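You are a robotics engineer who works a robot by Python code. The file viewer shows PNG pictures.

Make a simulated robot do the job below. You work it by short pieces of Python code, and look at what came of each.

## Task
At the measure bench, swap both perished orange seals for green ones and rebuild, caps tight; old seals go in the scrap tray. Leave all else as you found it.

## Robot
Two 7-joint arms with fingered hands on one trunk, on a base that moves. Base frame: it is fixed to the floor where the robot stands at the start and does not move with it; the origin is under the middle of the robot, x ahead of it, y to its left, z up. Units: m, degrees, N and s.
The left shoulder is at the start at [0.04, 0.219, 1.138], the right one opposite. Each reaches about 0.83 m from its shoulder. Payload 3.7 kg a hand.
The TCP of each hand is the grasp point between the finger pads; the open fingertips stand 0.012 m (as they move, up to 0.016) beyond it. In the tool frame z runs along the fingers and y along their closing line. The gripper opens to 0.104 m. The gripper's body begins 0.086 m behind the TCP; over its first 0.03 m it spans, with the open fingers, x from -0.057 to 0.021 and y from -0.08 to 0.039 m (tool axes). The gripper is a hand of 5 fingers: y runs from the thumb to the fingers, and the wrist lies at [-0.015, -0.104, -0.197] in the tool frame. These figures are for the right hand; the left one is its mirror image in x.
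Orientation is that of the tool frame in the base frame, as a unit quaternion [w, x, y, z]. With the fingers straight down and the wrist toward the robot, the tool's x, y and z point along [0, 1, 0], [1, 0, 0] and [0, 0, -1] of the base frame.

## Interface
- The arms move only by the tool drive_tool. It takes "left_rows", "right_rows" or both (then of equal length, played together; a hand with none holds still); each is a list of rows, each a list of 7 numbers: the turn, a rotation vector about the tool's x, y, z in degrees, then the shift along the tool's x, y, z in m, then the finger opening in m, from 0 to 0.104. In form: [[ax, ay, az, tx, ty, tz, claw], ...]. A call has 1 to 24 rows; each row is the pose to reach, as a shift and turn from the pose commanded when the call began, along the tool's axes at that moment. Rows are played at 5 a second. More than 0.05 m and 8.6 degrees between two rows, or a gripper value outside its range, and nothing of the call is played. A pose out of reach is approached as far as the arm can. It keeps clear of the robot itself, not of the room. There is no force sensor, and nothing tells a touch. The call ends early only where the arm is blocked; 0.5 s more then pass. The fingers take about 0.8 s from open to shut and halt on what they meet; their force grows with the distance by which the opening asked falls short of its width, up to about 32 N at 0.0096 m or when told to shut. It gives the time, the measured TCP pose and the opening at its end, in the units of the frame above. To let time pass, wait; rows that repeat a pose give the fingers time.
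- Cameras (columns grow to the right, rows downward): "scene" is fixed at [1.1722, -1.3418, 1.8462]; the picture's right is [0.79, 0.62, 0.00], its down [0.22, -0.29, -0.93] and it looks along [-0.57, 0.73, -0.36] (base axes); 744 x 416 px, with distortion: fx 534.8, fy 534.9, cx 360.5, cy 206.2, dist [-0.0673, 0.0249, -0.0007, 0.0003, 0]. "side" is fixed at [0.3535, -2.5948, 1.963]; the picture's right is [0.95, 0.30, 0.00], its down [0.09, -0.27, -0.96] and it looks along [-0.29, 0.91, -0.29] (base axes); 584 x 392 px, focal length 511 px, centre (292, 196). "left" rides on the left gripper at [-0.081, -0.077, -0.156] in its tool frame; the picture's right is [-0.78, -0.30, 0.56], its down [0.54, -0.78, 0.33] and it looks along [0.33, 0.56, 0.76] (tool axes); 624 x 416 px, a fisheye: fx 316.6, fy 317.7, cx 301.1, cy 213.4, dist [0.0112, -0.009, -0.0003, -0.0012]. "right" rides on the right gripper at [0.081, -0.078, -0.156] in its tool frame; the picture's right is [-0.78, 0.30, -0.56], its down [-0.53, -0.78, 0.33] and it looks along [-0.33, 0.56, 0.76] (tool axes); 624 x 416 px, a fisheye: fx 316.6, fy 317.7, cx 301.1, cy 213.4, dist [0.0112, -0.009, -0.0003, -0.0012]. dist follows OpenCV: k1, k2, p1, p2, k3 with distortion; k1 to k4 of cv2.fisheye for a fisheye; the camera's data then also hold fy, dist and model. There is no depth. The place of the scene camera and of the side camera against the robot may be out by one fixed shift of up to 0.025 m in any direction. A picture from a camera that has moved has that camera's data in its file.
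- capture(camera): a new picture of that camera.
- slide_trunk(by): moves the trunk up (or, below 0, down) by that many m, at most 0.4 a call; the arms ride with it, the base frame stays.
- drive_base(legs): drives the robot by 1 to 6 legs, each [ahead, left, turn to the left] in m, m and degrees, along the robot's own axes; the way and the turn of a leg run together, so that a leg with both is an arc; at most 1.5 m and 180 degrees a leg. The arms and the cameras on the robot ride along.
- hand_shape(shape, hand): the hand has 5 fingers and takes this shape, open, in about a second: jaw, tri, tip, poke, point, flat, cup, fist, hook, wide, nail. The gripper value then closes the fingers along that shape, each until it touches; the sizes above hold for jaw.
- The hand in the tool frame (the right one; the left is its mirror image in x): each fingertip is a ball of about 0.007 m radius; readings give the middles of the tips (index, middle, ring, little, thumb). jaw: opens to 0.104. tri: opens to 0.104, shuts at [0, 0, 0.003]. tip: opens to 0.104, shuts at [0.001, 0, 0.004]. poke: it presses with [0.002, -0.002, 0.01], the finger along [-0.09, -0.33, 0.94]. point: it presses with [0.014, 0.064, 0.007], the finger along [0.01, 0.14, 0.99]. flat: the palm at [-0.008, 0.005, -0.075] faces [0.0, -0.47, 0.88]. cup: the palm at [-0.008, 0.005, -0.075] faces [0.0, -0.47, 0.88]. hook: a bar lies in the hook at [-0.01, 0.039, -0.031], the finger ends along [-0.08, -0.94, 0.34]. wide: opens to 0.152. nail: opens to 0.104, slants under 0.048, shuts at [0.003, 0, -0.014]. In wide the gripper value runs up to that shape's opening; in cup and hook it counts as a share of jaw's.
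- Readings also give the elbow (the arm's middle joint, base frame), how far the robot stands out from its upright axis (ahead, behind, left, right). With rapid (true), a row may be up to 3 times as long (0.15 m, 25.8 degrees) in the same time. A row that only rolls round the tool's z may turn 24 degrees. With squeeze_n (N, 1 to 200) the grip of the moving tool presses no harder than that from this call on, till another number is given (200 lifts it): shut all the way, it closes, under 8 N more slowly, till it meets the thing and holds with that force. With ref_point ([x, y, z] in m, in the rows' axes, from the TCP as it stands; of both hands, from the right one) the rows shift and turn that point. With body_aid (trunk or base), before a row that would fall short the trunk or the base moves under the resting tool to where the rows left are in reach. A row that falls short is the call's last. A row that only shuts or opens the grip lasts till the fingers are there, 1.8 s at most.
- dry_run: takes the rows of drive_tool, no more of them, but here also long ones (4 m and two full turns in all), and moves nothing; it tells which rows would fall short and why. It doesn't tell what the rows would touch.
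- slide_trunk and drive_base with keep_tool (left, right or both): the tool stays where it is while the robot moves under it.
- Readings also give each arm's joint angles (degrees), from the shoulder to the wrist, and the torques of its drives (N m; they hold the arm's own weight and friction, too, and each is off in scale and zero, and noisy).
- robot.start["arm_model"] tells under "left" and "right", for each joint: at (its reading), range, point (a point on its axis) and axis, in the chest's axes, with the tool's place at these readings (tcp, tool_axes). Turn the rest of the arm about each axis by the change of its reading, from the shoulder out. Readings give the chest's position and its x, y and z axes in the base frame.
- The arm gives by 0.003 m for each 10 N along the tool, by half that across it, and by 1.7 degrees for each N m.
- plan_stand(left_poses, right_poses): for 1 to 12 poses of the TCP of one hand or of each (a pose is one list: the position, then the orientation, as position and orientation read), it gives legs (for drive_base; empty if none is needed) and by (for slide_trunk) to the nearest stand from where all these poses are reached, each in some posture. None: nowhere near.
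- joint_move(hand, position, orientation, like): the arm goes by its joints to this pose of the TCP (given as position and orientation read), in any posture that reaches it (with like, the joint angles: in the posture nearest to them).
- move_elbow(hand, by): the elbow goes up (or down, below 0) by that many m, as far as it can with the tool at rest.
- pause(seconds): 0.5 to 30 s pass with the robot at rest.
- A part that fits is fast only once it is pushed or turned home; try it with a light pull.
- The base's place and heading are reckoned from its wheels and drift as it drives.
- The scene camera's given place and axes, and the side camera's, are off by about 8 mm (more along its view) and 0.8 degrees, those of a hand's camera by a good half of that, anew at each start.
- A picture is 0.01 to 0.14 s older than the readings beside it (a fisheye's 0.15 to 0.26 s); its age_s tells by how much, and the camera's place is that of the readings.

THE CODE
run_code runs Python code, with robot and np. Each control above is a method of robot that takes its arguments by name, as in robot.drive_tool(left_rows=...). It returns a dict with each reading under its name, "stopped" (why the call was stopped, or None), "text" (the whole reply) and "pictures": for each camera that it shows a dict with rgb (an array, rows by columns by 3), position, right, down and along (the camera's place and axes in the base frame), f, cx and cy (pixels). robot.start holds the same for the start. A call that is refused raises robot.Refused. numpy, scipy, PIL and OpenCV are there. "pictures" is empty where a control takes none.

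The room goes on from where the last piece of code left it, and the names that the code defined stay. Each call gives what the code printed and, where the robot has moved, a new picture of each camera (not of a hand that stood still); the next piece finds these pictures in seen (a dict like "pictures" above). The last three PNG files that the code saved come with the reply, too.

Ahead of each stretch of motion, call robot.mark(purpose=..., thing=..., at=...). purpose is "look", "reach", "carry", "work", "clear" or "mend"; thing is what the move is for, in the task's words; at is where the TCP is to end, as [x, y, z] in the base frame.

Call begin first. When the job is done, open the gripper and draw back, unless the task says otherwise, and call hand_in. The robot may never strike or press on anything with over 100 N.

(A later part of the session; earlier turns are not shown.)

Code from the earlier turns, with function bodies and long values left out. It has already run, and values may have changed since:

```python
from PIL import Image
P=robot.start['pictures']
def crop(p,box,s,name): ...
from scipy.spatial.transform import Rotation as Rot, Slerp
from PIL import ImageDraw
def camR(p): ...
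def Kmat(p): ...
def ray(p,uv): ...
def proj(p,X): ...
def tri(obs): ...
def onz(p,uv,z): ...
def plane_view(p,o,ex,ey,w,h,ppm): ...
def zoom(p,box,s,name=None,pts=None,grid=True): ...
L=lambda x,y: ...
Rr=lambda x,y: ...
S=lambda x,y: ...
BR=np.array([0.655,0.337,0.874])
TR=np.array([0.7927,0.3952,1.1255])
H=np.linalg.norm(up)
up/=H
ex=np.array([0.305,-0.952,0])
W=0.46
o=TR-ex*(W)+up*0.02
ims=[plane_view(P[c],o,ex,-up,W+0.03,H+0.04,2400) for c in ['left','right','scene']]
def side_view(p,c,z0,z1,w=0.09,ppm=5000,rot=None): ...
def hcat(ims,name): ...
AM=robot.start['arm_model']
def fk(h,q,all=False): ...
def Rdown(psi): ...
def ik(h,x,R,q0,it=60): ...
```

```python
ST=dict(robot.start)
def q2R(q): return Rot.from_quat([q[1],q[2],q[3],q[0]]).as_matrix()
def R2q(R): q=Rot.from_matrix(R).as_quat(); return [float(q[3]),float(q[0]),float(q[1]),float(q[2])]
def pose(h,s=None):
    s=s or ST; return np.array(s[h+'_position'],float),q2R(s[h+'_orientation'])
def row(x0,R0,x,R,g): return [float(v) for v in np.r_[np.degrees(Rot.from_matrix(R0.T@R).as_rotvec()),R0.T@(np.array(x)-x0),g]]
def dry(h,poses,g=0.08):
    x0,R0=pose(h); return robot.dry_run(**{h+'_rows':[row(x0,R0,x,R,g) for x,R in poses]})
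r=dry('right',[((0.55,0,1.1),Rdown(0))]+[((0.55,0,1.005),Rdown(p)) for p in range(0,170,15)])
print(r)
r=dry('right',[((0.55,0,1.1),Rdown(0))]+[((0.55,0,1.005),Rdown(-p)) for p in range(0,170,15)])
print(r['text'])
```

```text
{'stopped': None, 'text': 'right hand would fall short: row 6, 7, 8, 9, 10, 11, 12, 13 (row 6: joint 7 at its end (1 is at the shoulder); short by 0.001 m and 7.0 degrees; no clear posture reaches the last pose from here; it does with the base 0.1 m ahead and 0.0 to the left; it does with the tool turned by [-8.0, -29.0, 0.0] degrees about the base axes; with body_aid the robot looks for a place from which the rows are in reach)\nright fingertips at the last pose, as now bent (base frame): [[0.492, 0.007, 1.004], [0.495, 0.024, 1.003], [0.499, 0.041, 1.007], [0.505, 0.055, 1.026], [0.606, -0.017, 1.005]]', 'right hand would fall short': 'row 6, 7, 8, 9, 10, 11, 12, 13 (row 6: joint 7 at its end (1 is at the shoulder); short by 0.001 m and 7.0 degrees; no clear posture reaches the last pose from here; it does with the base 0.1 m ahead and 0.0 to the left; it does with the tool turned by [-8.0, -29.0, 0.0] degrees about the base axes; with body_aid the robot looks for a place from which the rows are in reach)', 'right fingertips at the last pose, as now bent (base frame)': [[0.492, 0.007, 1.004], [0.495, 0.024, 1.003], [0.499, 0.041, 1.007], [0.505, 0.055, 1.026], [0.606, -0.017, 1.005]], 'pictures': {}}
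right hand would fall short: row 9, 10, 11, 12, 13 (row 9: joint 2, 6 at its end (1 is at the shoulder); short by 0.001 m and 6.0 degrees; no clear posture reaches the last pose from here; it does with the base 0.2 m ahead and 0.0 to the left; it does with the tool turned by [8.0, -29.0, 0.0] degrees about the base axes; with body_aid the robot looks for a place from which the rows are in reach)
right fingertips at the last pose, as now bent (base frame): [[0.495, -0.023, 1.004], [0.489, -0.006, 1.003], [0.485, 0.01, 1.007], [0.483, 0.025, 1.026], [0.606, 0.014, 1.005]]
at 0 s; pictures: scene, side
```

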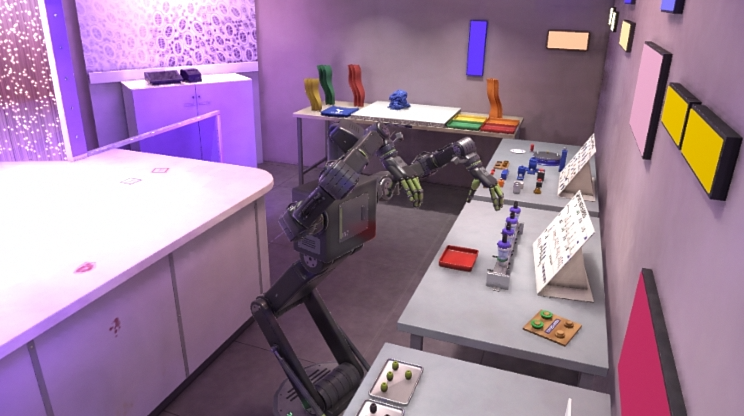

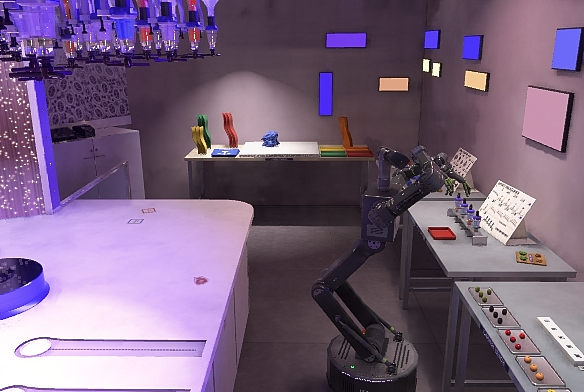

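```python
import re
def firstfail(r):
    m=re.search(r'fall short: row (\d+)',r['text']); return int(m.group(1)) if m else None
def rng(h,x,p0=0):
    out=[]
    for sg in (-1,1):
        ps=[p0+sg*10*k for k in range(22)]
        r=dry(h,[((x[0],x[1],x[2]+0.08),Rdown(p0))]+[(x,Rdown(p)) for p in ps]); f=firstfail(r)
        why=re.search(r'\(row \d+: ([^;(]*)',r['text'])
        out.append((None if f is not None and f<3 else ps[(f or 24)-3], why.group(1) if why else ''))
    return out
for z in (1.005,0.93):
  for h,ys in (('right',(0.12,0,-0.11,-0.22,-0.33)),('left',(-0.12,0,0.11,0.22,0.33))):
    for x in (0.5,0.58):
        for y in ys: print(h,x,y,z,rng(h,(x,y,z)))
```

```text
right 0.5 0.12 1.005 [(-60, 'joint 2, 6 at its end '), (60, 'joint 7 at its end ')]
right 0.5 0 1.005 [(-120, "the arm would meet the robot's body"), (60, 'joint 7 at its end ')]
right 0.5 -0.11 1.005 [(-180, 'joint 7 at its end '), (50, 'joint 7 at its end ')]
right 0.5 -0.22 1.005 [(-180, 'joint 7 at its end '), (40, 'joint 7 at its end ')]
right 0.5 -0.33 1.005 [(-180, 'joint 7 at its end '), (20, 'joint 7 at its end ')]
right 0.58 0.12 1.005 [(-30, 'joint 2 at its end '), (50, 'joint 7 at its end ')]
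right 0.58 0 1.005 [(-80, 'joint 2, 6 at its end '), (50, 'joint 7 at its end ')]
right 0.58 -0.11 1.005 [(-110, 'joint 3, 6 at its end '), (40, 'joint 7 at its end ')]
right 0.58 -0.22 1.005 [(-130, 'joint 3, 6 at its end '), (30, 'joint 7 at its end ')]
right 0.58 -0.33 1.005 [(-140, 'joint 3, 6 at its end '), (20, 'joint 7 at its end ')]
left 0.5 -0.12 1.005 [(None, 'joint 2 at its end '), (None, 'joint 2 at its end ')]
left 0.5 0 1.005 [(None, 'joint 2 at its end '), (None, 'joint 2 at its end ')]
left 0.5 0.11 1.005 [(-100, 'joint 1, 2 at its end '), (10, 'joint 1, 2 at its end ')]
left 0.5 0.22 1.005 [(-130, 'joint 1, 2 at its end '), (70, 'joint 1, 2 at its end ')]
left 0.5 0.33 1.005 [(-140, 'joint 1, 2 at its end '), (120, 'joint 1, 2, 6 at its end ')]
left 0.58 -0.12 1.005 [(None, 'joint 1, 2 at its end '), (None, 'joint 1, 2 at its end ')]
left 0.58 0 1.005 [(None, 'joint 1, 2 at its end '), (None, 'joint 1, 2 at its end ')]
left 0.58 0.11 1.005 [(None, 'joint 1, 2 at its end '), (None, 'joint 1, 2 at its end ')]
left 0.58 0.22 1.005 [(-80, 'joint 1, 2 at its end '), (40, 'joint 1, 2 at its end ')]
left 0.58 0.33 1.005 [(-80, 'joint 1, 5 at its end '), (80, 'joint 1, 2 at its end ')]
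right 0.5 0.12 0.93 [(-60, 'joint 2 at its end '), (60, 'joint 7 at its end ')]
right 0.5 0 0.93 [(-140, 'joint 2, 3, 6 at its end '), (60, 'joint 7 at its end ')]
right 0.5 -0.11 0.93 [(-180, 'joint 7 at its end '), (50, 'joint 7 at its end ')]
right 0.5 -0.22 0.93 [(-180, 'joint 7 at its end '), (40, 'joint 7 at its end ')]
right 0.5 -0.33 0.93 [(-180, 'joint 7 at its end '), (20, 'joint 7 at its end ')]
right 0.58 0.12 0.93 [(-40, 'joint 2 at its end '), (50, 'joint 7 at its end ')]
right 0.58 0 0.93 [(-90, 'joint 2 at its end '), (50, 'joint 7 at its end ')]
right 0.58 -0.11 0.93 [(-120, 'joint 6 at its end '), (40, 'joint 7 at its end ')]
right 0.58 -0.22 0.93 [(-140, 'joint 3, 6 at its end '), (30, 'joint 7 at its end ')]
right 0.58 -0.33 0.93 [(-140, 'joint 6 at its end '), (20, 'joint 7 at its end ')]
left 0.5 -0.12 0.93 [(None, 'joint 1, 2 at its end '), (None, 'joint 1, 2 at its end ')]
left 0.5 0 0.93 [(None, 'joint 1, 2 at its end '), (None, 'joint 1, 2 at its end ')]
left 0.5 0.11 0.93 [(-90, 'joint 1, 2 at its end '), (0, 'joint 1, 2 at its end ')]
left 0.5 0.22 0.93 [(-120, 'joint 1, 2 at its end '), (50, 'joint 1, 2 at its end ')]
left 0.5 0.33 0.93 [(-120, 'joint 1, 5 at its end '), (110, 'joint 1, 2 at its end ')]
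left 0.58 -0.12 0.93 [(None, 'joint 1, 2 at its end '), (None, 'joint 1, 2 at its end ')]
left 0.58 0 0.93 [(None, 'joint 1, 2 at its end '), (None, 'joint 1, 2 at its end ')]
left 0.58 0.11 0.93 [(None, 'joint 1, 2 at its end '), (None, 'joint 1, 2 at its end ')]
left 0.58 0.22 0.93 [(-70, 'joint 1, 2, 5 at its end '), (30, 'joint 1, 2 at its end ')]
left 0.58 0.33 0.93 [(-60, 'joint 1, 5 at its end '), (70, 'joint 1, 2 at its end ')]
at 0 s; pictures: scene, side
```

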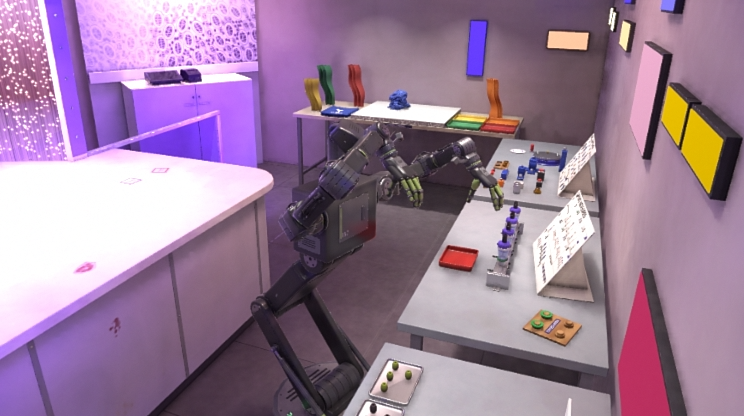

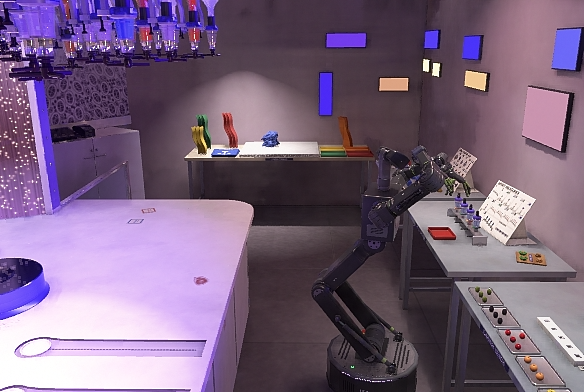

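```python
pts=[(x,y,z) for x in (0,0.1,0.2) for y in (-0.15,) for z in np.arange(0.7,1.2,0.05)]
a=zoom(P['side'],(300,140,470,392),4,pts=pts); b=zoom(P['scene'],(230,110,470,362),4,pts=pts)
hcat([a,b],'a.png')
for g in [(0.674,-0.44,0.885),(0.651,-0.506,0.885)]:
    for ps in (0,-25,-50):
        print(g,ps,dry('right',[((0.5,-0.11,1.1),Rdown(0)),((g[0],g[1],1.0),Rdown(ps)),(g,Rdown(ps))])['text'][:120])
print(dry('right',[((0.5,-0.11,1.1),Rdown(0)),((0.35,-0.11,1.0),Rdown(0)),((0.35,-0.11,0.9),Rdown(0))])['text'][:200])
```

```text
(0.674, -0.44, 0.885) 0 right hand would fall short: row 2, 3 (row 2: joint 7 at its end (1 is at the shoulder); short by 0.031 m and 0.0 degree
(0.674, -0.44, 0.885) -25 every row is in reach
right fingertips at the last pose, as now bent (base frame): [[0.729, -0.46, 0.884], [0.723, -0.47
(0.674, -0.44, 0.885) -50 every row is in reach
right fingertips at the last pose, as now bent (base frame): [[0.716, -0.482, 0.884], [0.703, -0.4
(0.651, -0.506, 0.885) 0 right hand would fall short: row 2, 3 (row 2: joint 7 at its end (1 is at the shoulder); short by 0.07 m and 0.0 degrees
(0.651, -0.506, 0.885) -25 every row is in reach
right fingertips at the last pose, as now bent (base frame): [[0.706, -0.527, 0.884], [0.7, -0.542
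(0.651, -0.506, 0.885) -50 every row is in reach
right fingertips at the last pose, as now bent (base frame): [[0.693, -0.548, 0.884], [0.681, -0.5
right hand would fall short: row 3 (row 3: joint 4 at its end (1 is at the shoulder); short by 0.055 m and 0.0 degrees; another posture of the arm reaches the last pose; with body_aid the robot looks
at 0 s; pictures: scene, side, a.png
```

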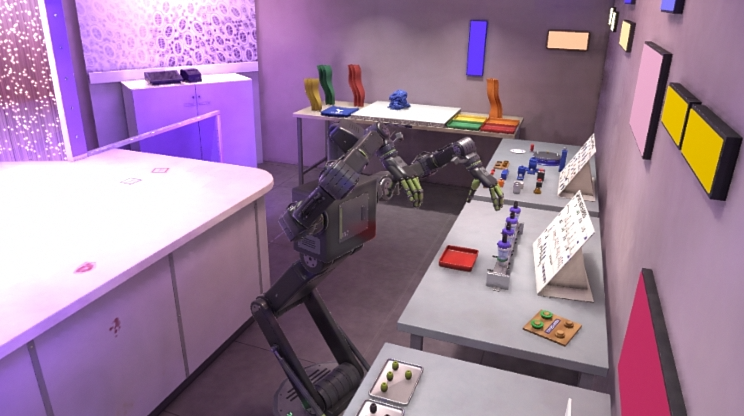

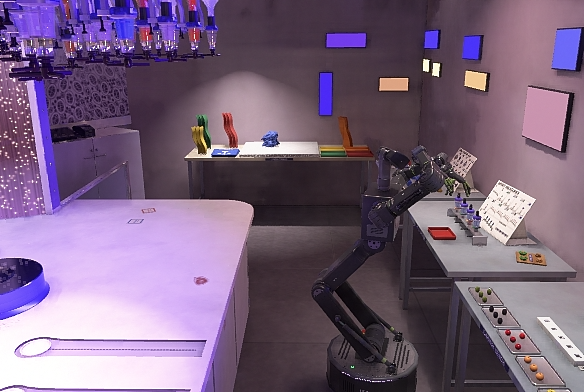

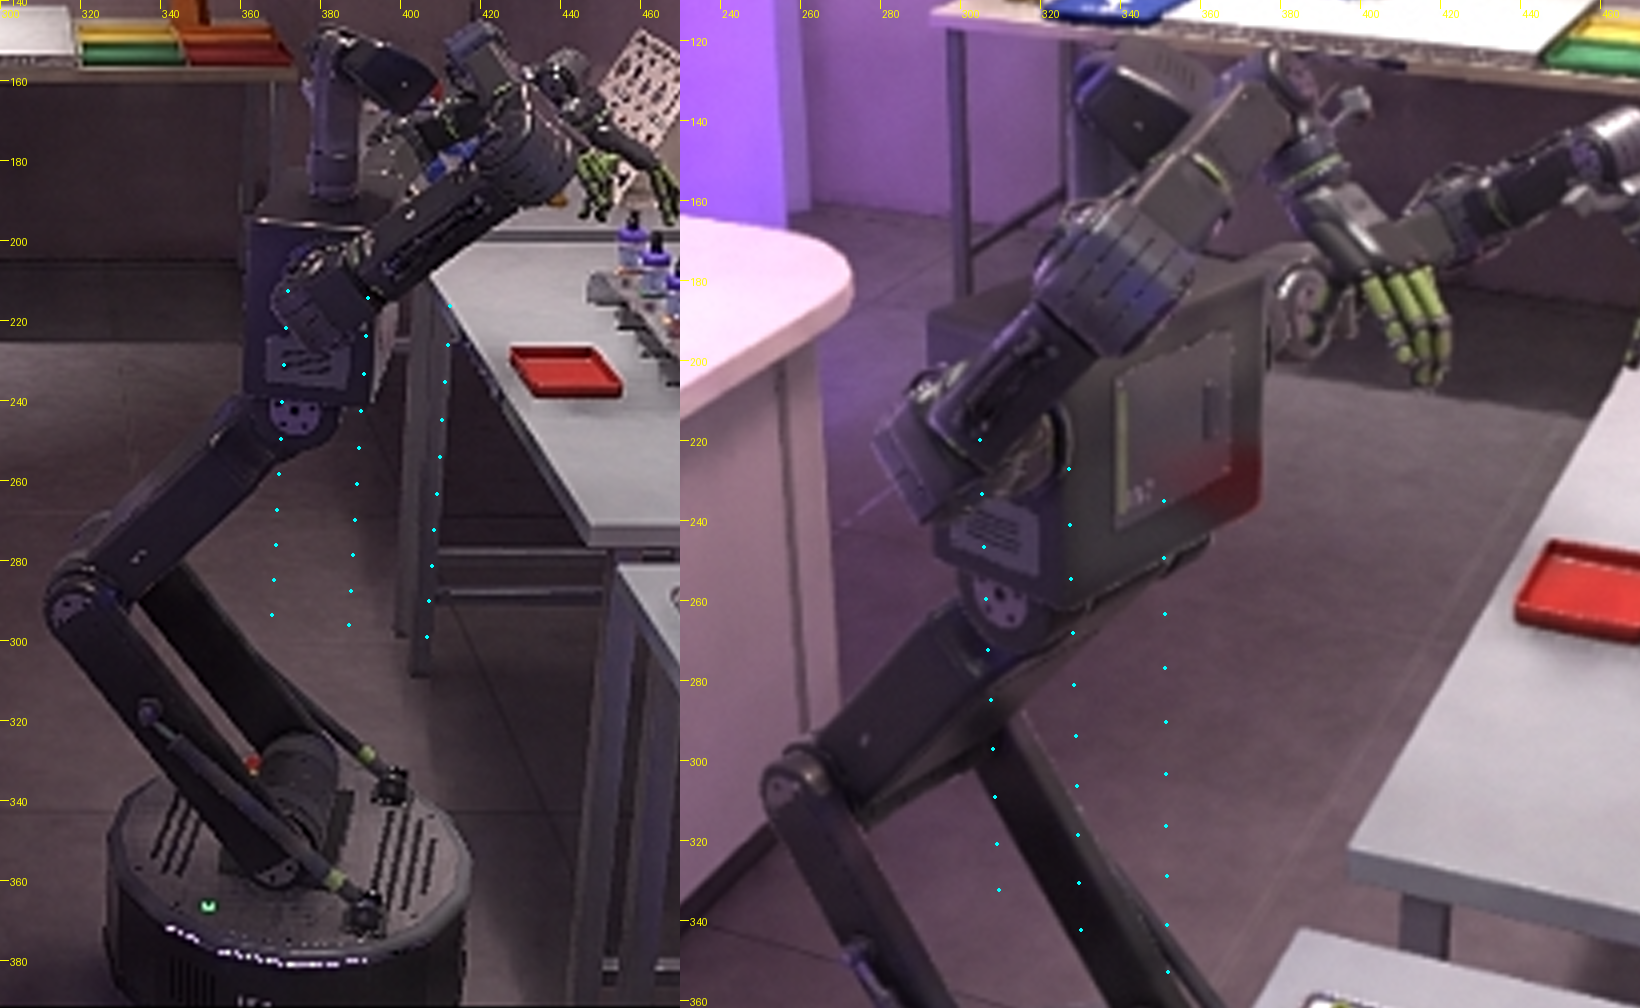

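```python
TH=17.8; n_=np.array([np.cos(np.radians(TH)),np.sin(np.radians(TH)),0]); u_=np.array([-n_[1],n_[0],0])
for uv in [L(945,680),L(1130,860),L(717,905)]:
    X=onz(P['left'],uv,0.885); print(X,X@n_,X@u_)
tgt=0.083*n_+0.425*u_
d=tgt[:2]-np.array([0.0034,-0.0024]); h2=np.radians(17.7/2); a_=h2+np.radians(0.1)
leg=np.array([[np.cos(a_),np.sin(a_)],[-np.sin(a_),np.cos(a_)]])@d/(np.sin(h2)/h2)
print(tgt,leg)
robot.mark(purpose='reach',thing='measures with orange seals on the measure bench',at=[float(v) for v in tgt+0.295*n_+0.018*u_+[0,0,1.217]])
ST=robot.drive_base(legs=[[float(leg[0]),float(leg[1]),17.7]])
print(ST['text'])
```

```text
[0.4046 0.3399 0.885 ] 0.48915263547301796 0.19997098342704472
[0.2929 0.3053 0.885 ] 0.37220629802314353 0.20113655632172392
[0.3621 0.4816 0.885 ] 0.49201333988920976 0.3478377769468415
[-0.0509  0.43    0.    ] [0.0137 0.4373]
t: 3.7
left_position: [0.1901, 0.9561, 1.1024]
left_orientation: [0.001, 0.591, 0.807, 0.0]
left_finger_gap: 0.1037
left_shape: jaw
left_fingertips: [[-0.0063, 0.0583, 0.0033], [0.0106, 0.059, 0.0039], [0.0285, 0.0596, -0.0002], [0.0424, 0.0561, -0.0188], [0.0006, -0.0585, 0.0014]]
left_joint angles: [12.5, 91.3, 20.3, 115.5, 89.3, -85.7, 26.1]
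left_joint torques: [7.44, 12.23, 5.67, -0.83, -0.26, 0.82, 0.17]
left_elbow: [-0.1673, 0.9753, 1.1545]
right_position: [0.2175, 0.5494, 1.2186]
right_orientation: [0.0, 0.592, 0.806, -0.001]
right_finger_gap: 0.1035
right_shape: jaw
right_fingertips: [[0.006, 0.0585, 0.0031], [-0.0109, 0.0591, 0.0048], [-0.0267, 0.0593, -0.0003], [-0.0436, 0.0574, -0.0194], [-0.0001, -0.0589, 0.0026]]
right_joint angles: [132.0, 13.7, -69.4, 109.6, -77.5, 108.6, -81.0]
right_joint torques: [7.26, 3.04, 2.88, -2.52, -1.12, 0.2, 0.01]
right_elbow: [0.28, 0.2625, 1.3528]
trunk travel left (down, up): [-0.375, 0.096]
robot x, y, heading: [-0.0574, 0.4447, 17.7]
stands out: [0.466, 0.36, 0.602, 0.336]
chest position: [-0.0581, 0.4473, 1.1382]
chest axes: [[0.9538, 0.3005, -0.0007], [-0.3005, 0.9538, -0.0022], [0.0, 0.0023, 1.0]]
at 4 s; pictures: scene, right, left, side
```

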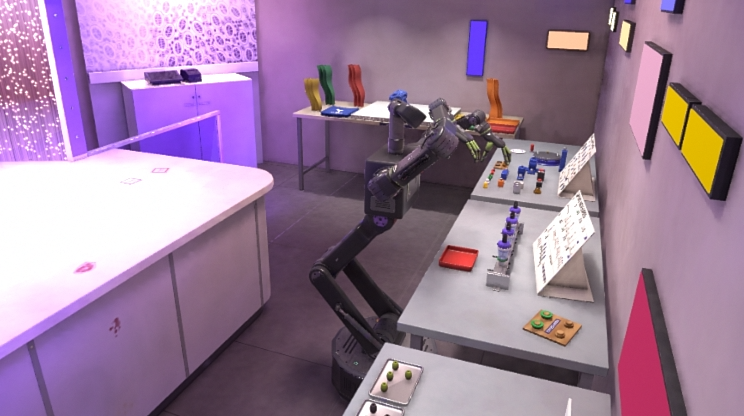

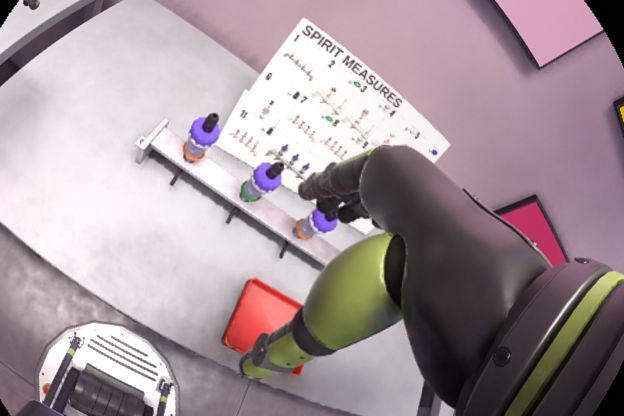

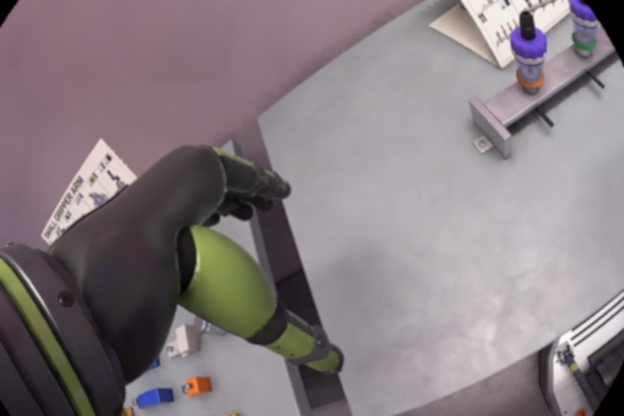

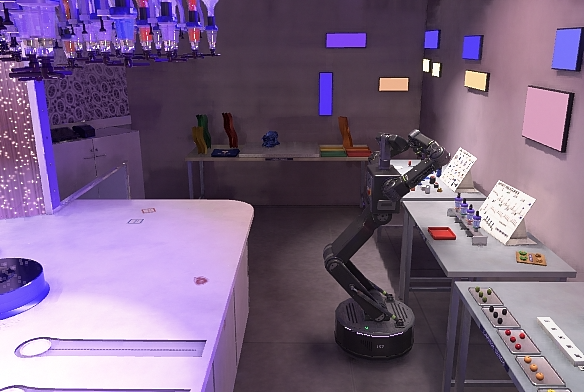

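```python
P1=dict(seen)
ex=-u_; o=TR-ex*0.42+up*0.03
Image.fromarray(plane_view(P1['right'],o,ex,-up,0.45,H+0.05,3000)).save('a.png')
zoom(P1['right'],(120,10,420,290),5,'b.png')
zoom(P1['left'],(420,0,624,180),6,'c.png')
```

```text
at 4 s; pictures: a.png, b.png, c.png
```

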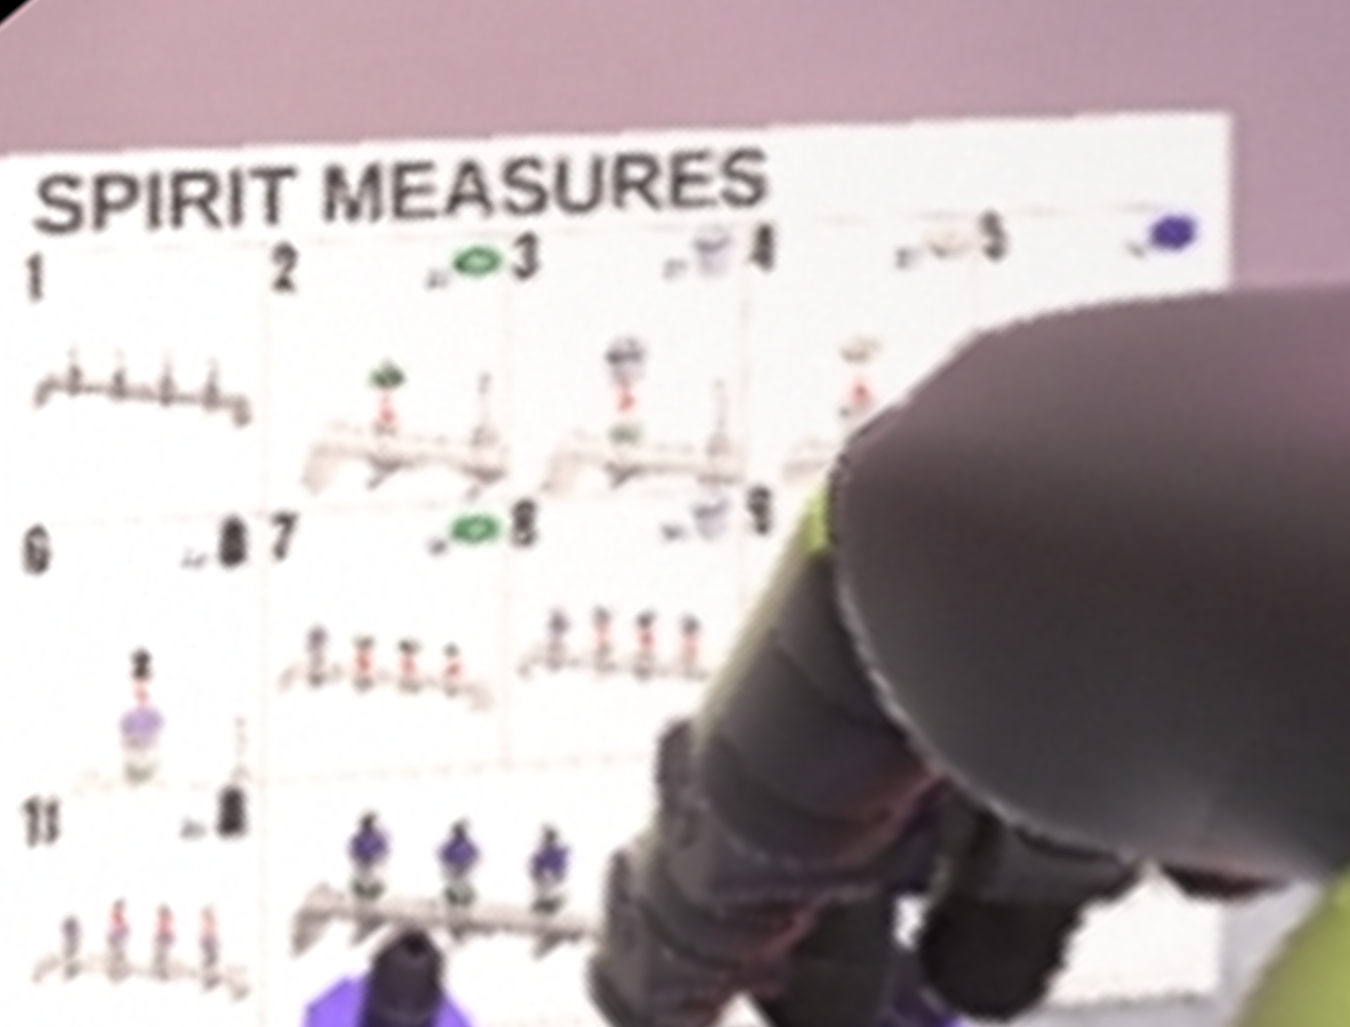

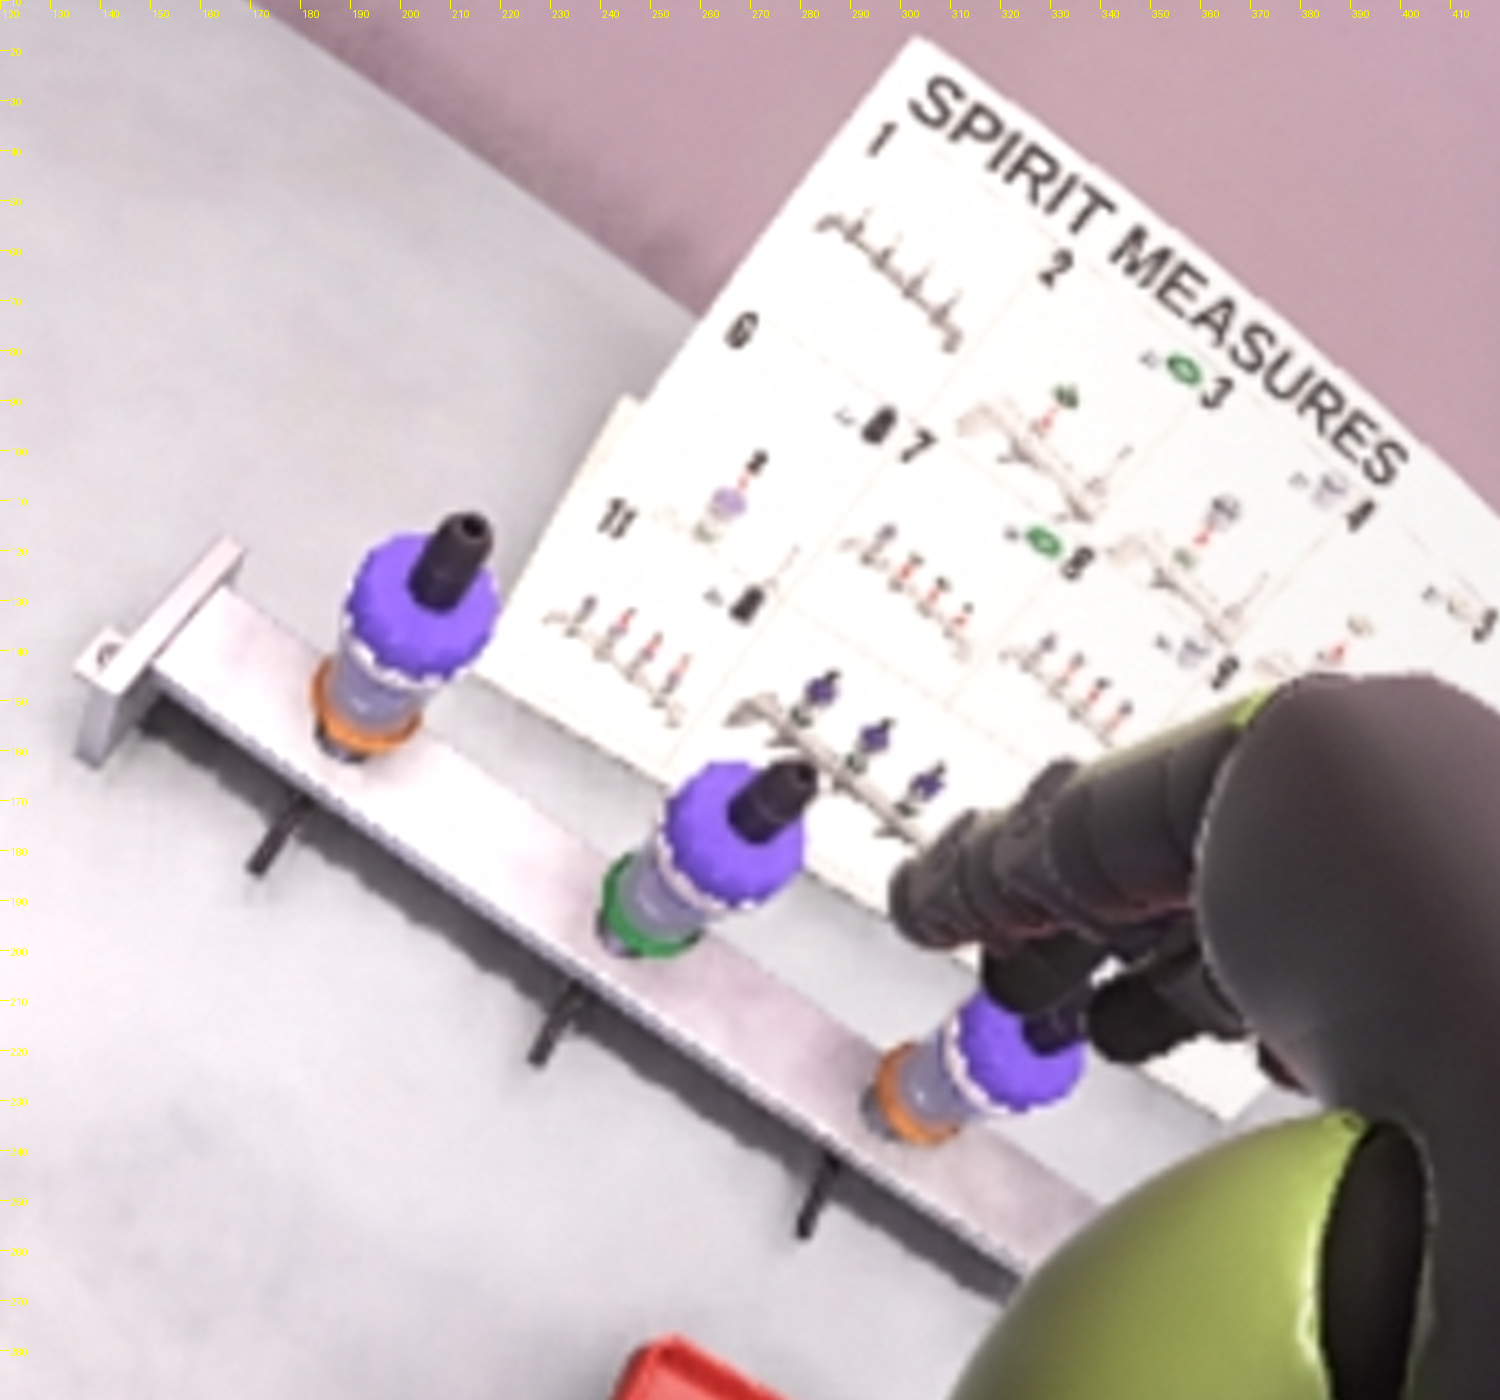

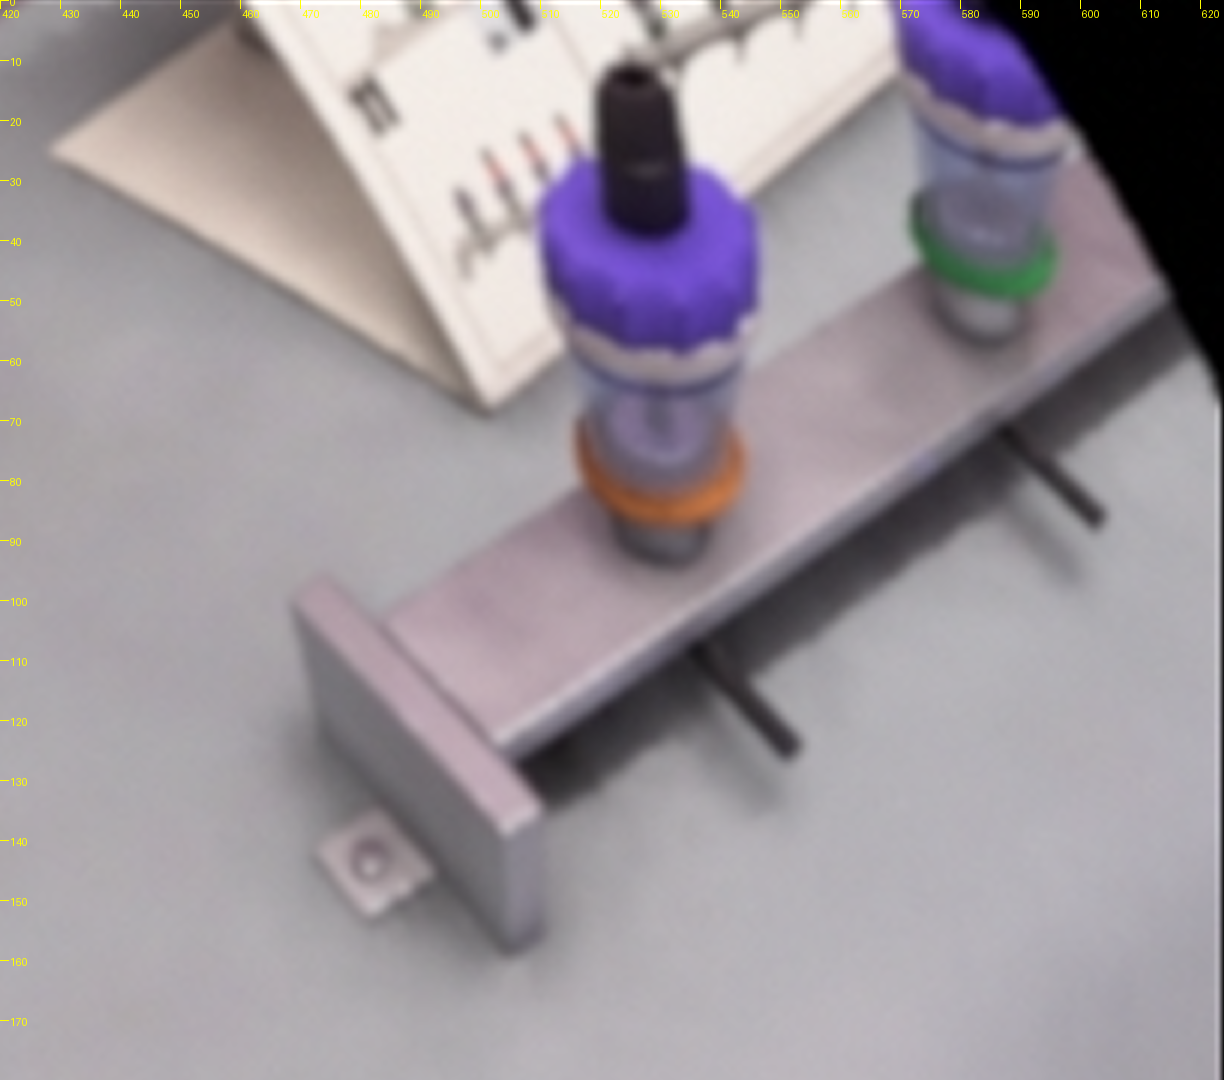

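```python
WB=np.array([n_,u_,[0,0,1.]])   # base -> bench
def toB(p):
    q=dict(p)
    for k in ('position','right','down','along'): q[k]=WB@np.array(p[k],float)
    return q
def meas(h,s=None):
    x,R=pose(h,s); return WB@x,WB@R
CMD={h:(meas(h)[0],Rdown(17.5-TH)) for h in ('left','right')}
GRIP={'left':0.104,'right':0.104}
LOG=[]; SHOT={}
def psi_of(R): return np.degrees(np.arctan2(R[1,1],R[0,1]))
def shot(name,cams=('right','left')):
    for c in cams:
        r=robot.capture(camera=c); p=toB(r['pictures'][c]); p['cam']=c
        if c in CMD: p['cmd']=(CMD[c][0].copy(),CMD[c][1].copy()); p['meas']=meas(c); p['tips']=np.array(ST[c+'_fingertips'])
        SHOT[name+c[0]]=p
def mark(purpose,thing,at): robot.mark(purpose=purpose,thing=thing,at=[float(v) for v in WB.T@np.array(at)])
def report(h):
    x,R=meas(h); xc,Rc=CMD[h]
    print(h,'t',ST['t'],'stopped',ST['stopped'],'meas',x,'psi %.1f'%psi_of(R),'d(mm)',((x-xc)*1000).round(1),'dR',np.degrees(Rot.from_matrix(R@Rc.T).as_rotvec()).round(2),'gap',ST[h+'_finger_gap'])
    print('  q',ST[h+'_joint angles'],'tau',ST[h+'_joint torques'],'chest z',ST['chest position'][2])
def play(h,poses,**kw):
    global ST
    for i in range(0,len(poses),24):
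        ch=poses[i:i+24]; x0,R0=CMD[h]
        r=robot.drive_tool(**{h+'_rows':[row(x0,R0,x,R,g) for x,R,g in ch]},**kw)
        ST={**ST,**r}
        if r['stopped']:
            print('STOPPED',r['text']); CMD[h]=meas(h); report(h); return False
        CMD[h]=(np.array(ch[-1][0],float),ch[-1][1]); GRIP[h]=ch[-1][2]
    LOG.append((h,CMD[h],meas(h),ST['t'])); report(h); return True
def check(h,poses):
    x0,R0=CMD[h]; idx=np.unique(np.linspace(0,len(poses)-1,min(24,len(poses))).round().astype(int))
    r=robot.dry_run(**{h+'_rows':[row(x0,R0,*poses[i]) for i in idx]})
    ok='every row is in reach' in r['text']
    if not ok: print(r['text'])
    return ok
def seg(a,b,v=0.03,w=7.5,n=None,ease=False):
    # straight piece from a to b (each: x,R,g)
    rv=Rot.from_matrix(b[1]@a[1].T).as_rotvec(); d=np.array(b[0])-a[0]
    if n is None: n=max(1,int(np.ceil(max(np.linalg.norm(d)/v,np.degrees(np.linalg.norm(rv))/w)*(1.5 if ease else 1))))
    s=np.arange(1,n+1)/n
    if ease: s=s*s*(3-2*s)
    return [(np.array(a[0])+d*t,Rot.from_rotvec(rv*t).as_matrix()@a[1],a[2]+(b[2]-a[2])*t) for t in s]
def cur(h): return (CMD[h][0].copy(),CMD[h][1].copy(),GRIP[h])
def path(h,wps,start=None):
    # wps: (x,R,g,v)
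    a=start or cur(h); out=[]
    for wp in wps:
        b=(np.array(wp[0],float),wp[1],wp[2]); out+=seg(a,b,v=wp[3] if len(wp)>3 else 0.035); a=b
    return out
shot('s1')
print(CMD)
pr,pl=SHOT['s1r'],SHOT['s1l']
Z=lambda x,y:(120+x/5,10+y/5); Y=lambda x,y:(420+x/6,y/6)
for k,a,b in [('tip1',Z(469,524),Y(631,77)),('lever1',Z(257,872),Y(792,752)),('lever2',Z(538,1060),Y(1098,522)),('screw',Z(110,658),Y(371,862)),('plateF',Z(112,694),Y(505,830))]:
    print(k,tri([(pr,a),(pl,b)]))
print('tip2',onz(pr,Z(801,775),1.046))
def tipcircles(p,im,box,s,r=0.007):
    x,R=p['meas']; d=ImageDraw.Draw(im)
    for t in p['tips']:
        c=x+R@t; v=c-p['position']; v/=np.linalg.norm(v); e1=np.cross(v,[0,0,1.]);e1/=np.linalg.norm(e1); e2=np.cross(v,e1)
        a=np.linspace(0,2*np.pi,24)[:,None]; q=(proj(p,c+r*(np.cos(a)*e1+np.sin(a)*e2))-box[:2])*s
        for k in q: d.ellipse([k[0]-1,k[1]-1,k[0]+1,k[1]+1],fill='cyan')
    return im
b1=(220,150,420,400); b2=(170,150,370,400)
hcat([tipcircles(pr,zoom(pr,b1,4),b1,4),tipcircles(pl,zoom(pl,b2,4),b2,4)],'a.png')
```

```text
{'left': (array([0.4733, 0.8522, 1.1024]), array([[ 0.0052,  1.    ,  0.    ],
       [ 1.    , -0.0052,  0.    ],
       [ 0.    ,  0.    , -1.    ]])), 'right': (array([0.375 , 0.4566, 1.2186]), array([[ 0.0052,  1.    ,  0.    ],
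       [ 1.    , -0.0052,  0.    ],
       [ 0.    ,  0.    , -1.    ]]))}
tip1 (array([0.6027, 0.5653, 1.0352]), [array([ 1.1, -1.7]), array([1.7, 2.3])])
lever1 (array([0.5575, 0.5645, 0.8797]), [array([ 1.4, -1.7]), array([1.3, 2.6])])
lever2 (array([0.5556, 0.4455, 0.878 ]), [array([ 1.1, -1.3]), array([1. , 1.9])])
screw (array([0.604 , 0.6568, 0.8646]), [array([ 1.3, -1.7]), array([1.3, 2.5])])
plateF (array([0.5726, 0.6398, 0.9001]), [array([ 1.6, -2. ]), array([1.7, 3.1])])
tip2 [0.5845 0.4492 1.046 ]
at 4 s; pictures: a.png
```

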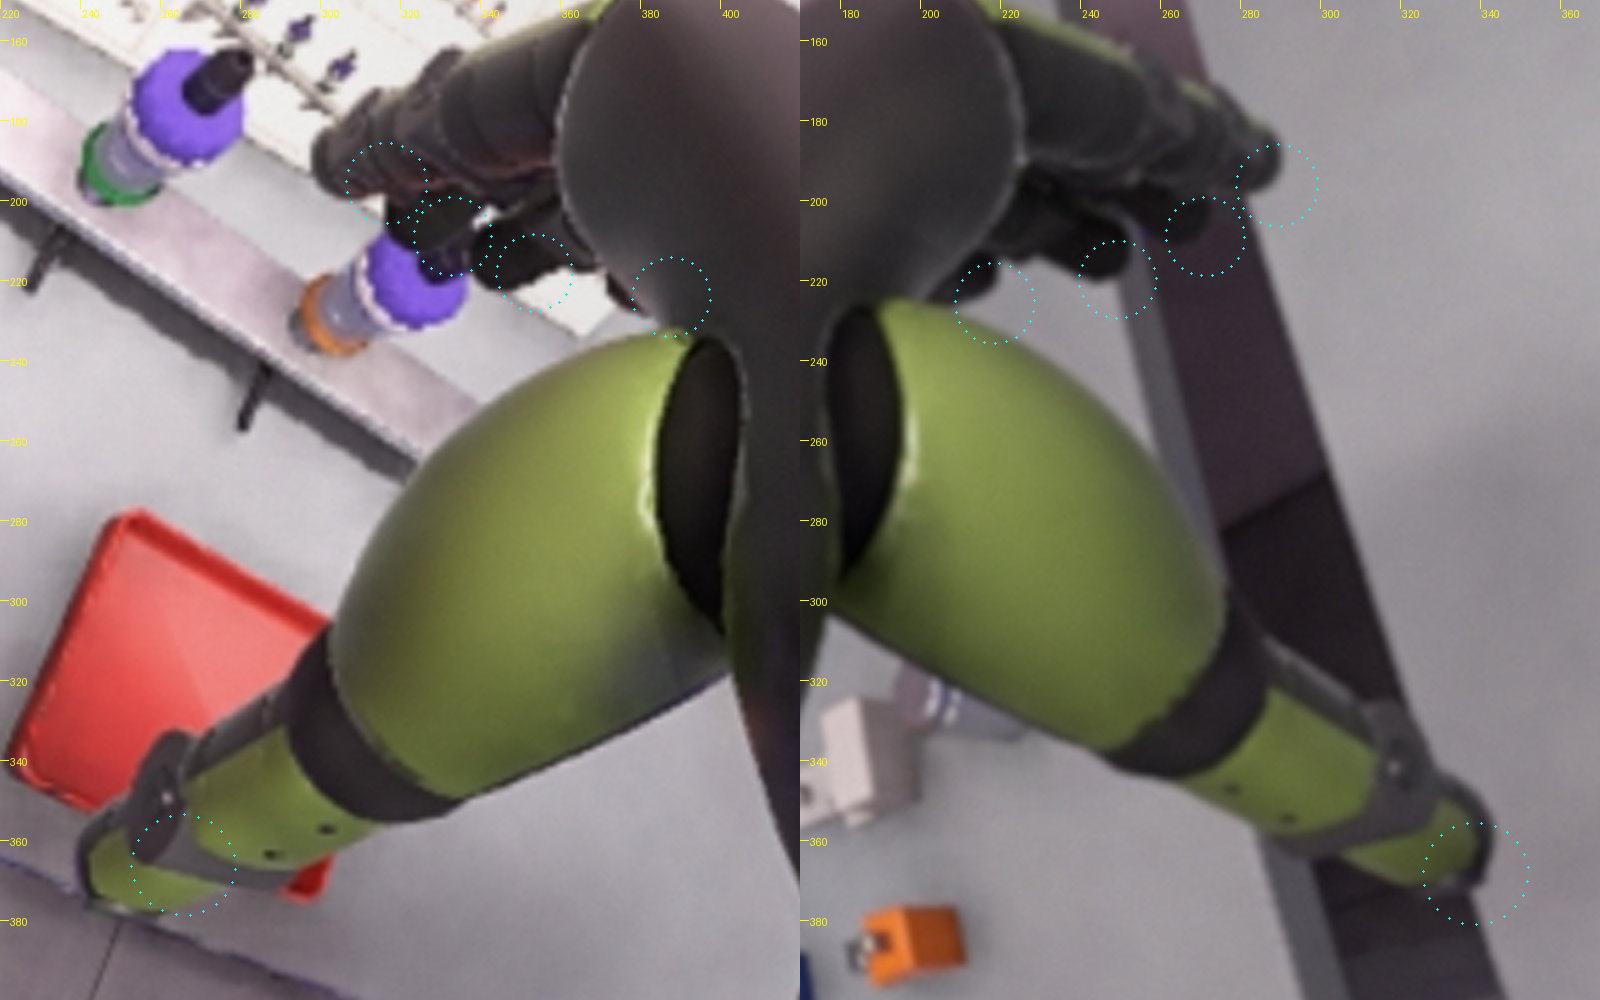

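```python
M3=np.array([0.594,0.330]); 
for x,ps in [((0.43,0.30,0.93),-45),((0.43,0.14,0.88),-45),((0.43,0.05,0.88),-45),((0.50,0.0,0.88),-45),((0.765,0.0,0.885),-45),((0.74,-0.07,0.885),-45),((0.594,0.565,0.95),-30),((0.45,0.45,0.88),-30),((0.45,0.55,0.88),-20)]:
    print(x,ps,check('right',[(np.array([0.594,0.33,1.1]),Rdown(-45),0.06),(np.array([x[0],x[1],1.1]),Rdown(ps),0.06),(np.array(x),Rdown(ps),0.06)]))
mark('reach','black spout of the third measure',[0.594,0.33,1.09])
ST={**ST,**robot.hand_shape(shape='tri',hand='right')}
print(ST['right_fingertips'],ST['right_finger_gap'])
p=seg(cur('right'),(np.array([0.50,0.385,1.15]),Rdown(-15),0.07),v=0.04,ease=True)
if check('right',p): play('right',p)
shot('a1',['right']); print(ST['right_fingertips'])
```

```text
(0.43, 0.3, 0.93) -45 True
right hand would fall short: row 3 (row 3: joint 4 at its end (1 is at the shoulder); short by 0.055 m and 0.0 degrees; another posture of the arm reaches the last pose; with body_aid the robot looks for a place from which the rows are in reach)
right fingertips at the last pose, as now bent (base frame): [[0.42, 0.243, 0.877], [0.414, 0.227, 0.876], [0.406, 0.212, 0.88], [0.397, 0.2, 0.899], [0.314, 0.291, 0.879]]
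(0.43, 0.14, 0.88) -45 False
(0.43, 0.05, 0.88) -45 True
(0.5, 0.0, 0.88) -45 True
(0.765, 0.0, 0.885) -45 True
(0.74, -0.07, 0.885) -45 True
(0.594, 0.565, 0.95) -30 True
(0.45, 0.45, 0.88) -30 True
(0.45, 0.55, 0.88) -20 True
[[0.0078, 0.0584, 0.0028], [-0.0088, 0.0598, 0.0042], [-0.0259, -0.0069, -0.0497], [-0.0366, -0.0076, -0.0559], [-0.0001, -0.0589, 0.0026]] 0.102
right t 6.9 stopped None meas [0.4999 0.382  1.1495] psi -14.8 d(mm) [-0.1 -3.  -0.5] dR [ 0.16 -0.05  0.2 ] gap 0.0727
  q [130.1, 25.2, -92.7, 109.5, -87.9, 96.3, -83.9] tau [9.98, 1.14, 3.43, -2.32, -1.14, 0.17, 0.06] chest z 1.1373
[[0.0092, 0.0424, 0.0038], [-0.0091, 0.0419, 0.0039], [-0.0249, -0.0069, -0.0546], [-0.037, -0.0086, -0.0605], [0.0001, -0.0433, 0.0048]]
at 7 s; pictures: scene, right, side
```

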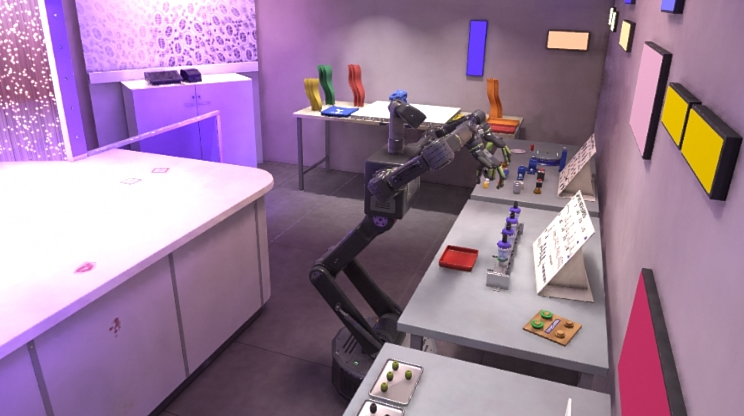

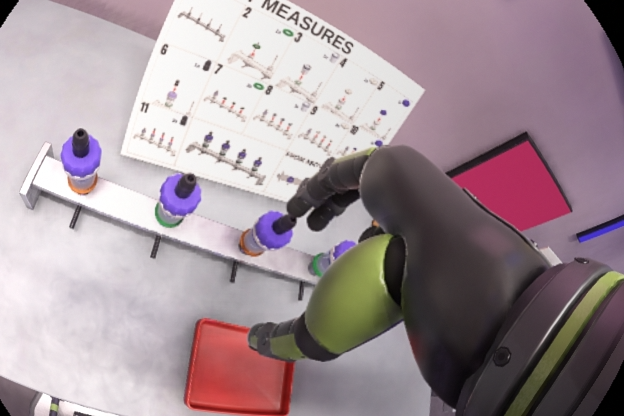

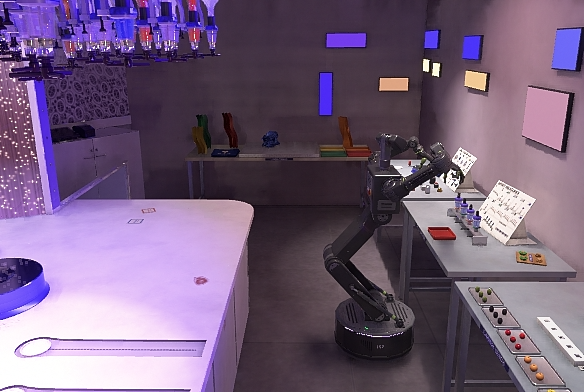

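```python
p=seg(cur('right'),(np.array([0.592,0.332,1.085]),Rdown(-75),0.05),v=0.04,w=8,ease=True)
if check('right',p): play('right',p)
shot('a2',['right']); print(ST['right_fingertips'])
zoom(SHOT['a1r'],(0,60,400,330),4,'a.png'); zoom(SHOT['a2r'],(0,0,624,416),2.6,'b.png')
```

```text
right t 9.7 stopped None meas [0.5909 0.3309 1.0868] psi -74.9 d(mm) [-1.1 -1.1  1.8] dR [0.01 0.46 0.08] gap 0.0504
  q [125.8, 9.3, -115.7, 78.6, -78.5, 106.6, -49.5] tau [12.97, 1.88, 2.8, -2.23, -1.02, 0.5, 0.0] chest z 1.1373
[[0.0079, 0.0324, 0.0046], [-0.0085, 0.0323, 0.0037], [-0.0249, -0.0069, -0.0546], [-0.0361, -0.0087, -0.0631], [0.0001, -0.0329, 0.0028]]
at 10 s; pictures: scene, right, side, a.png, b.png
```

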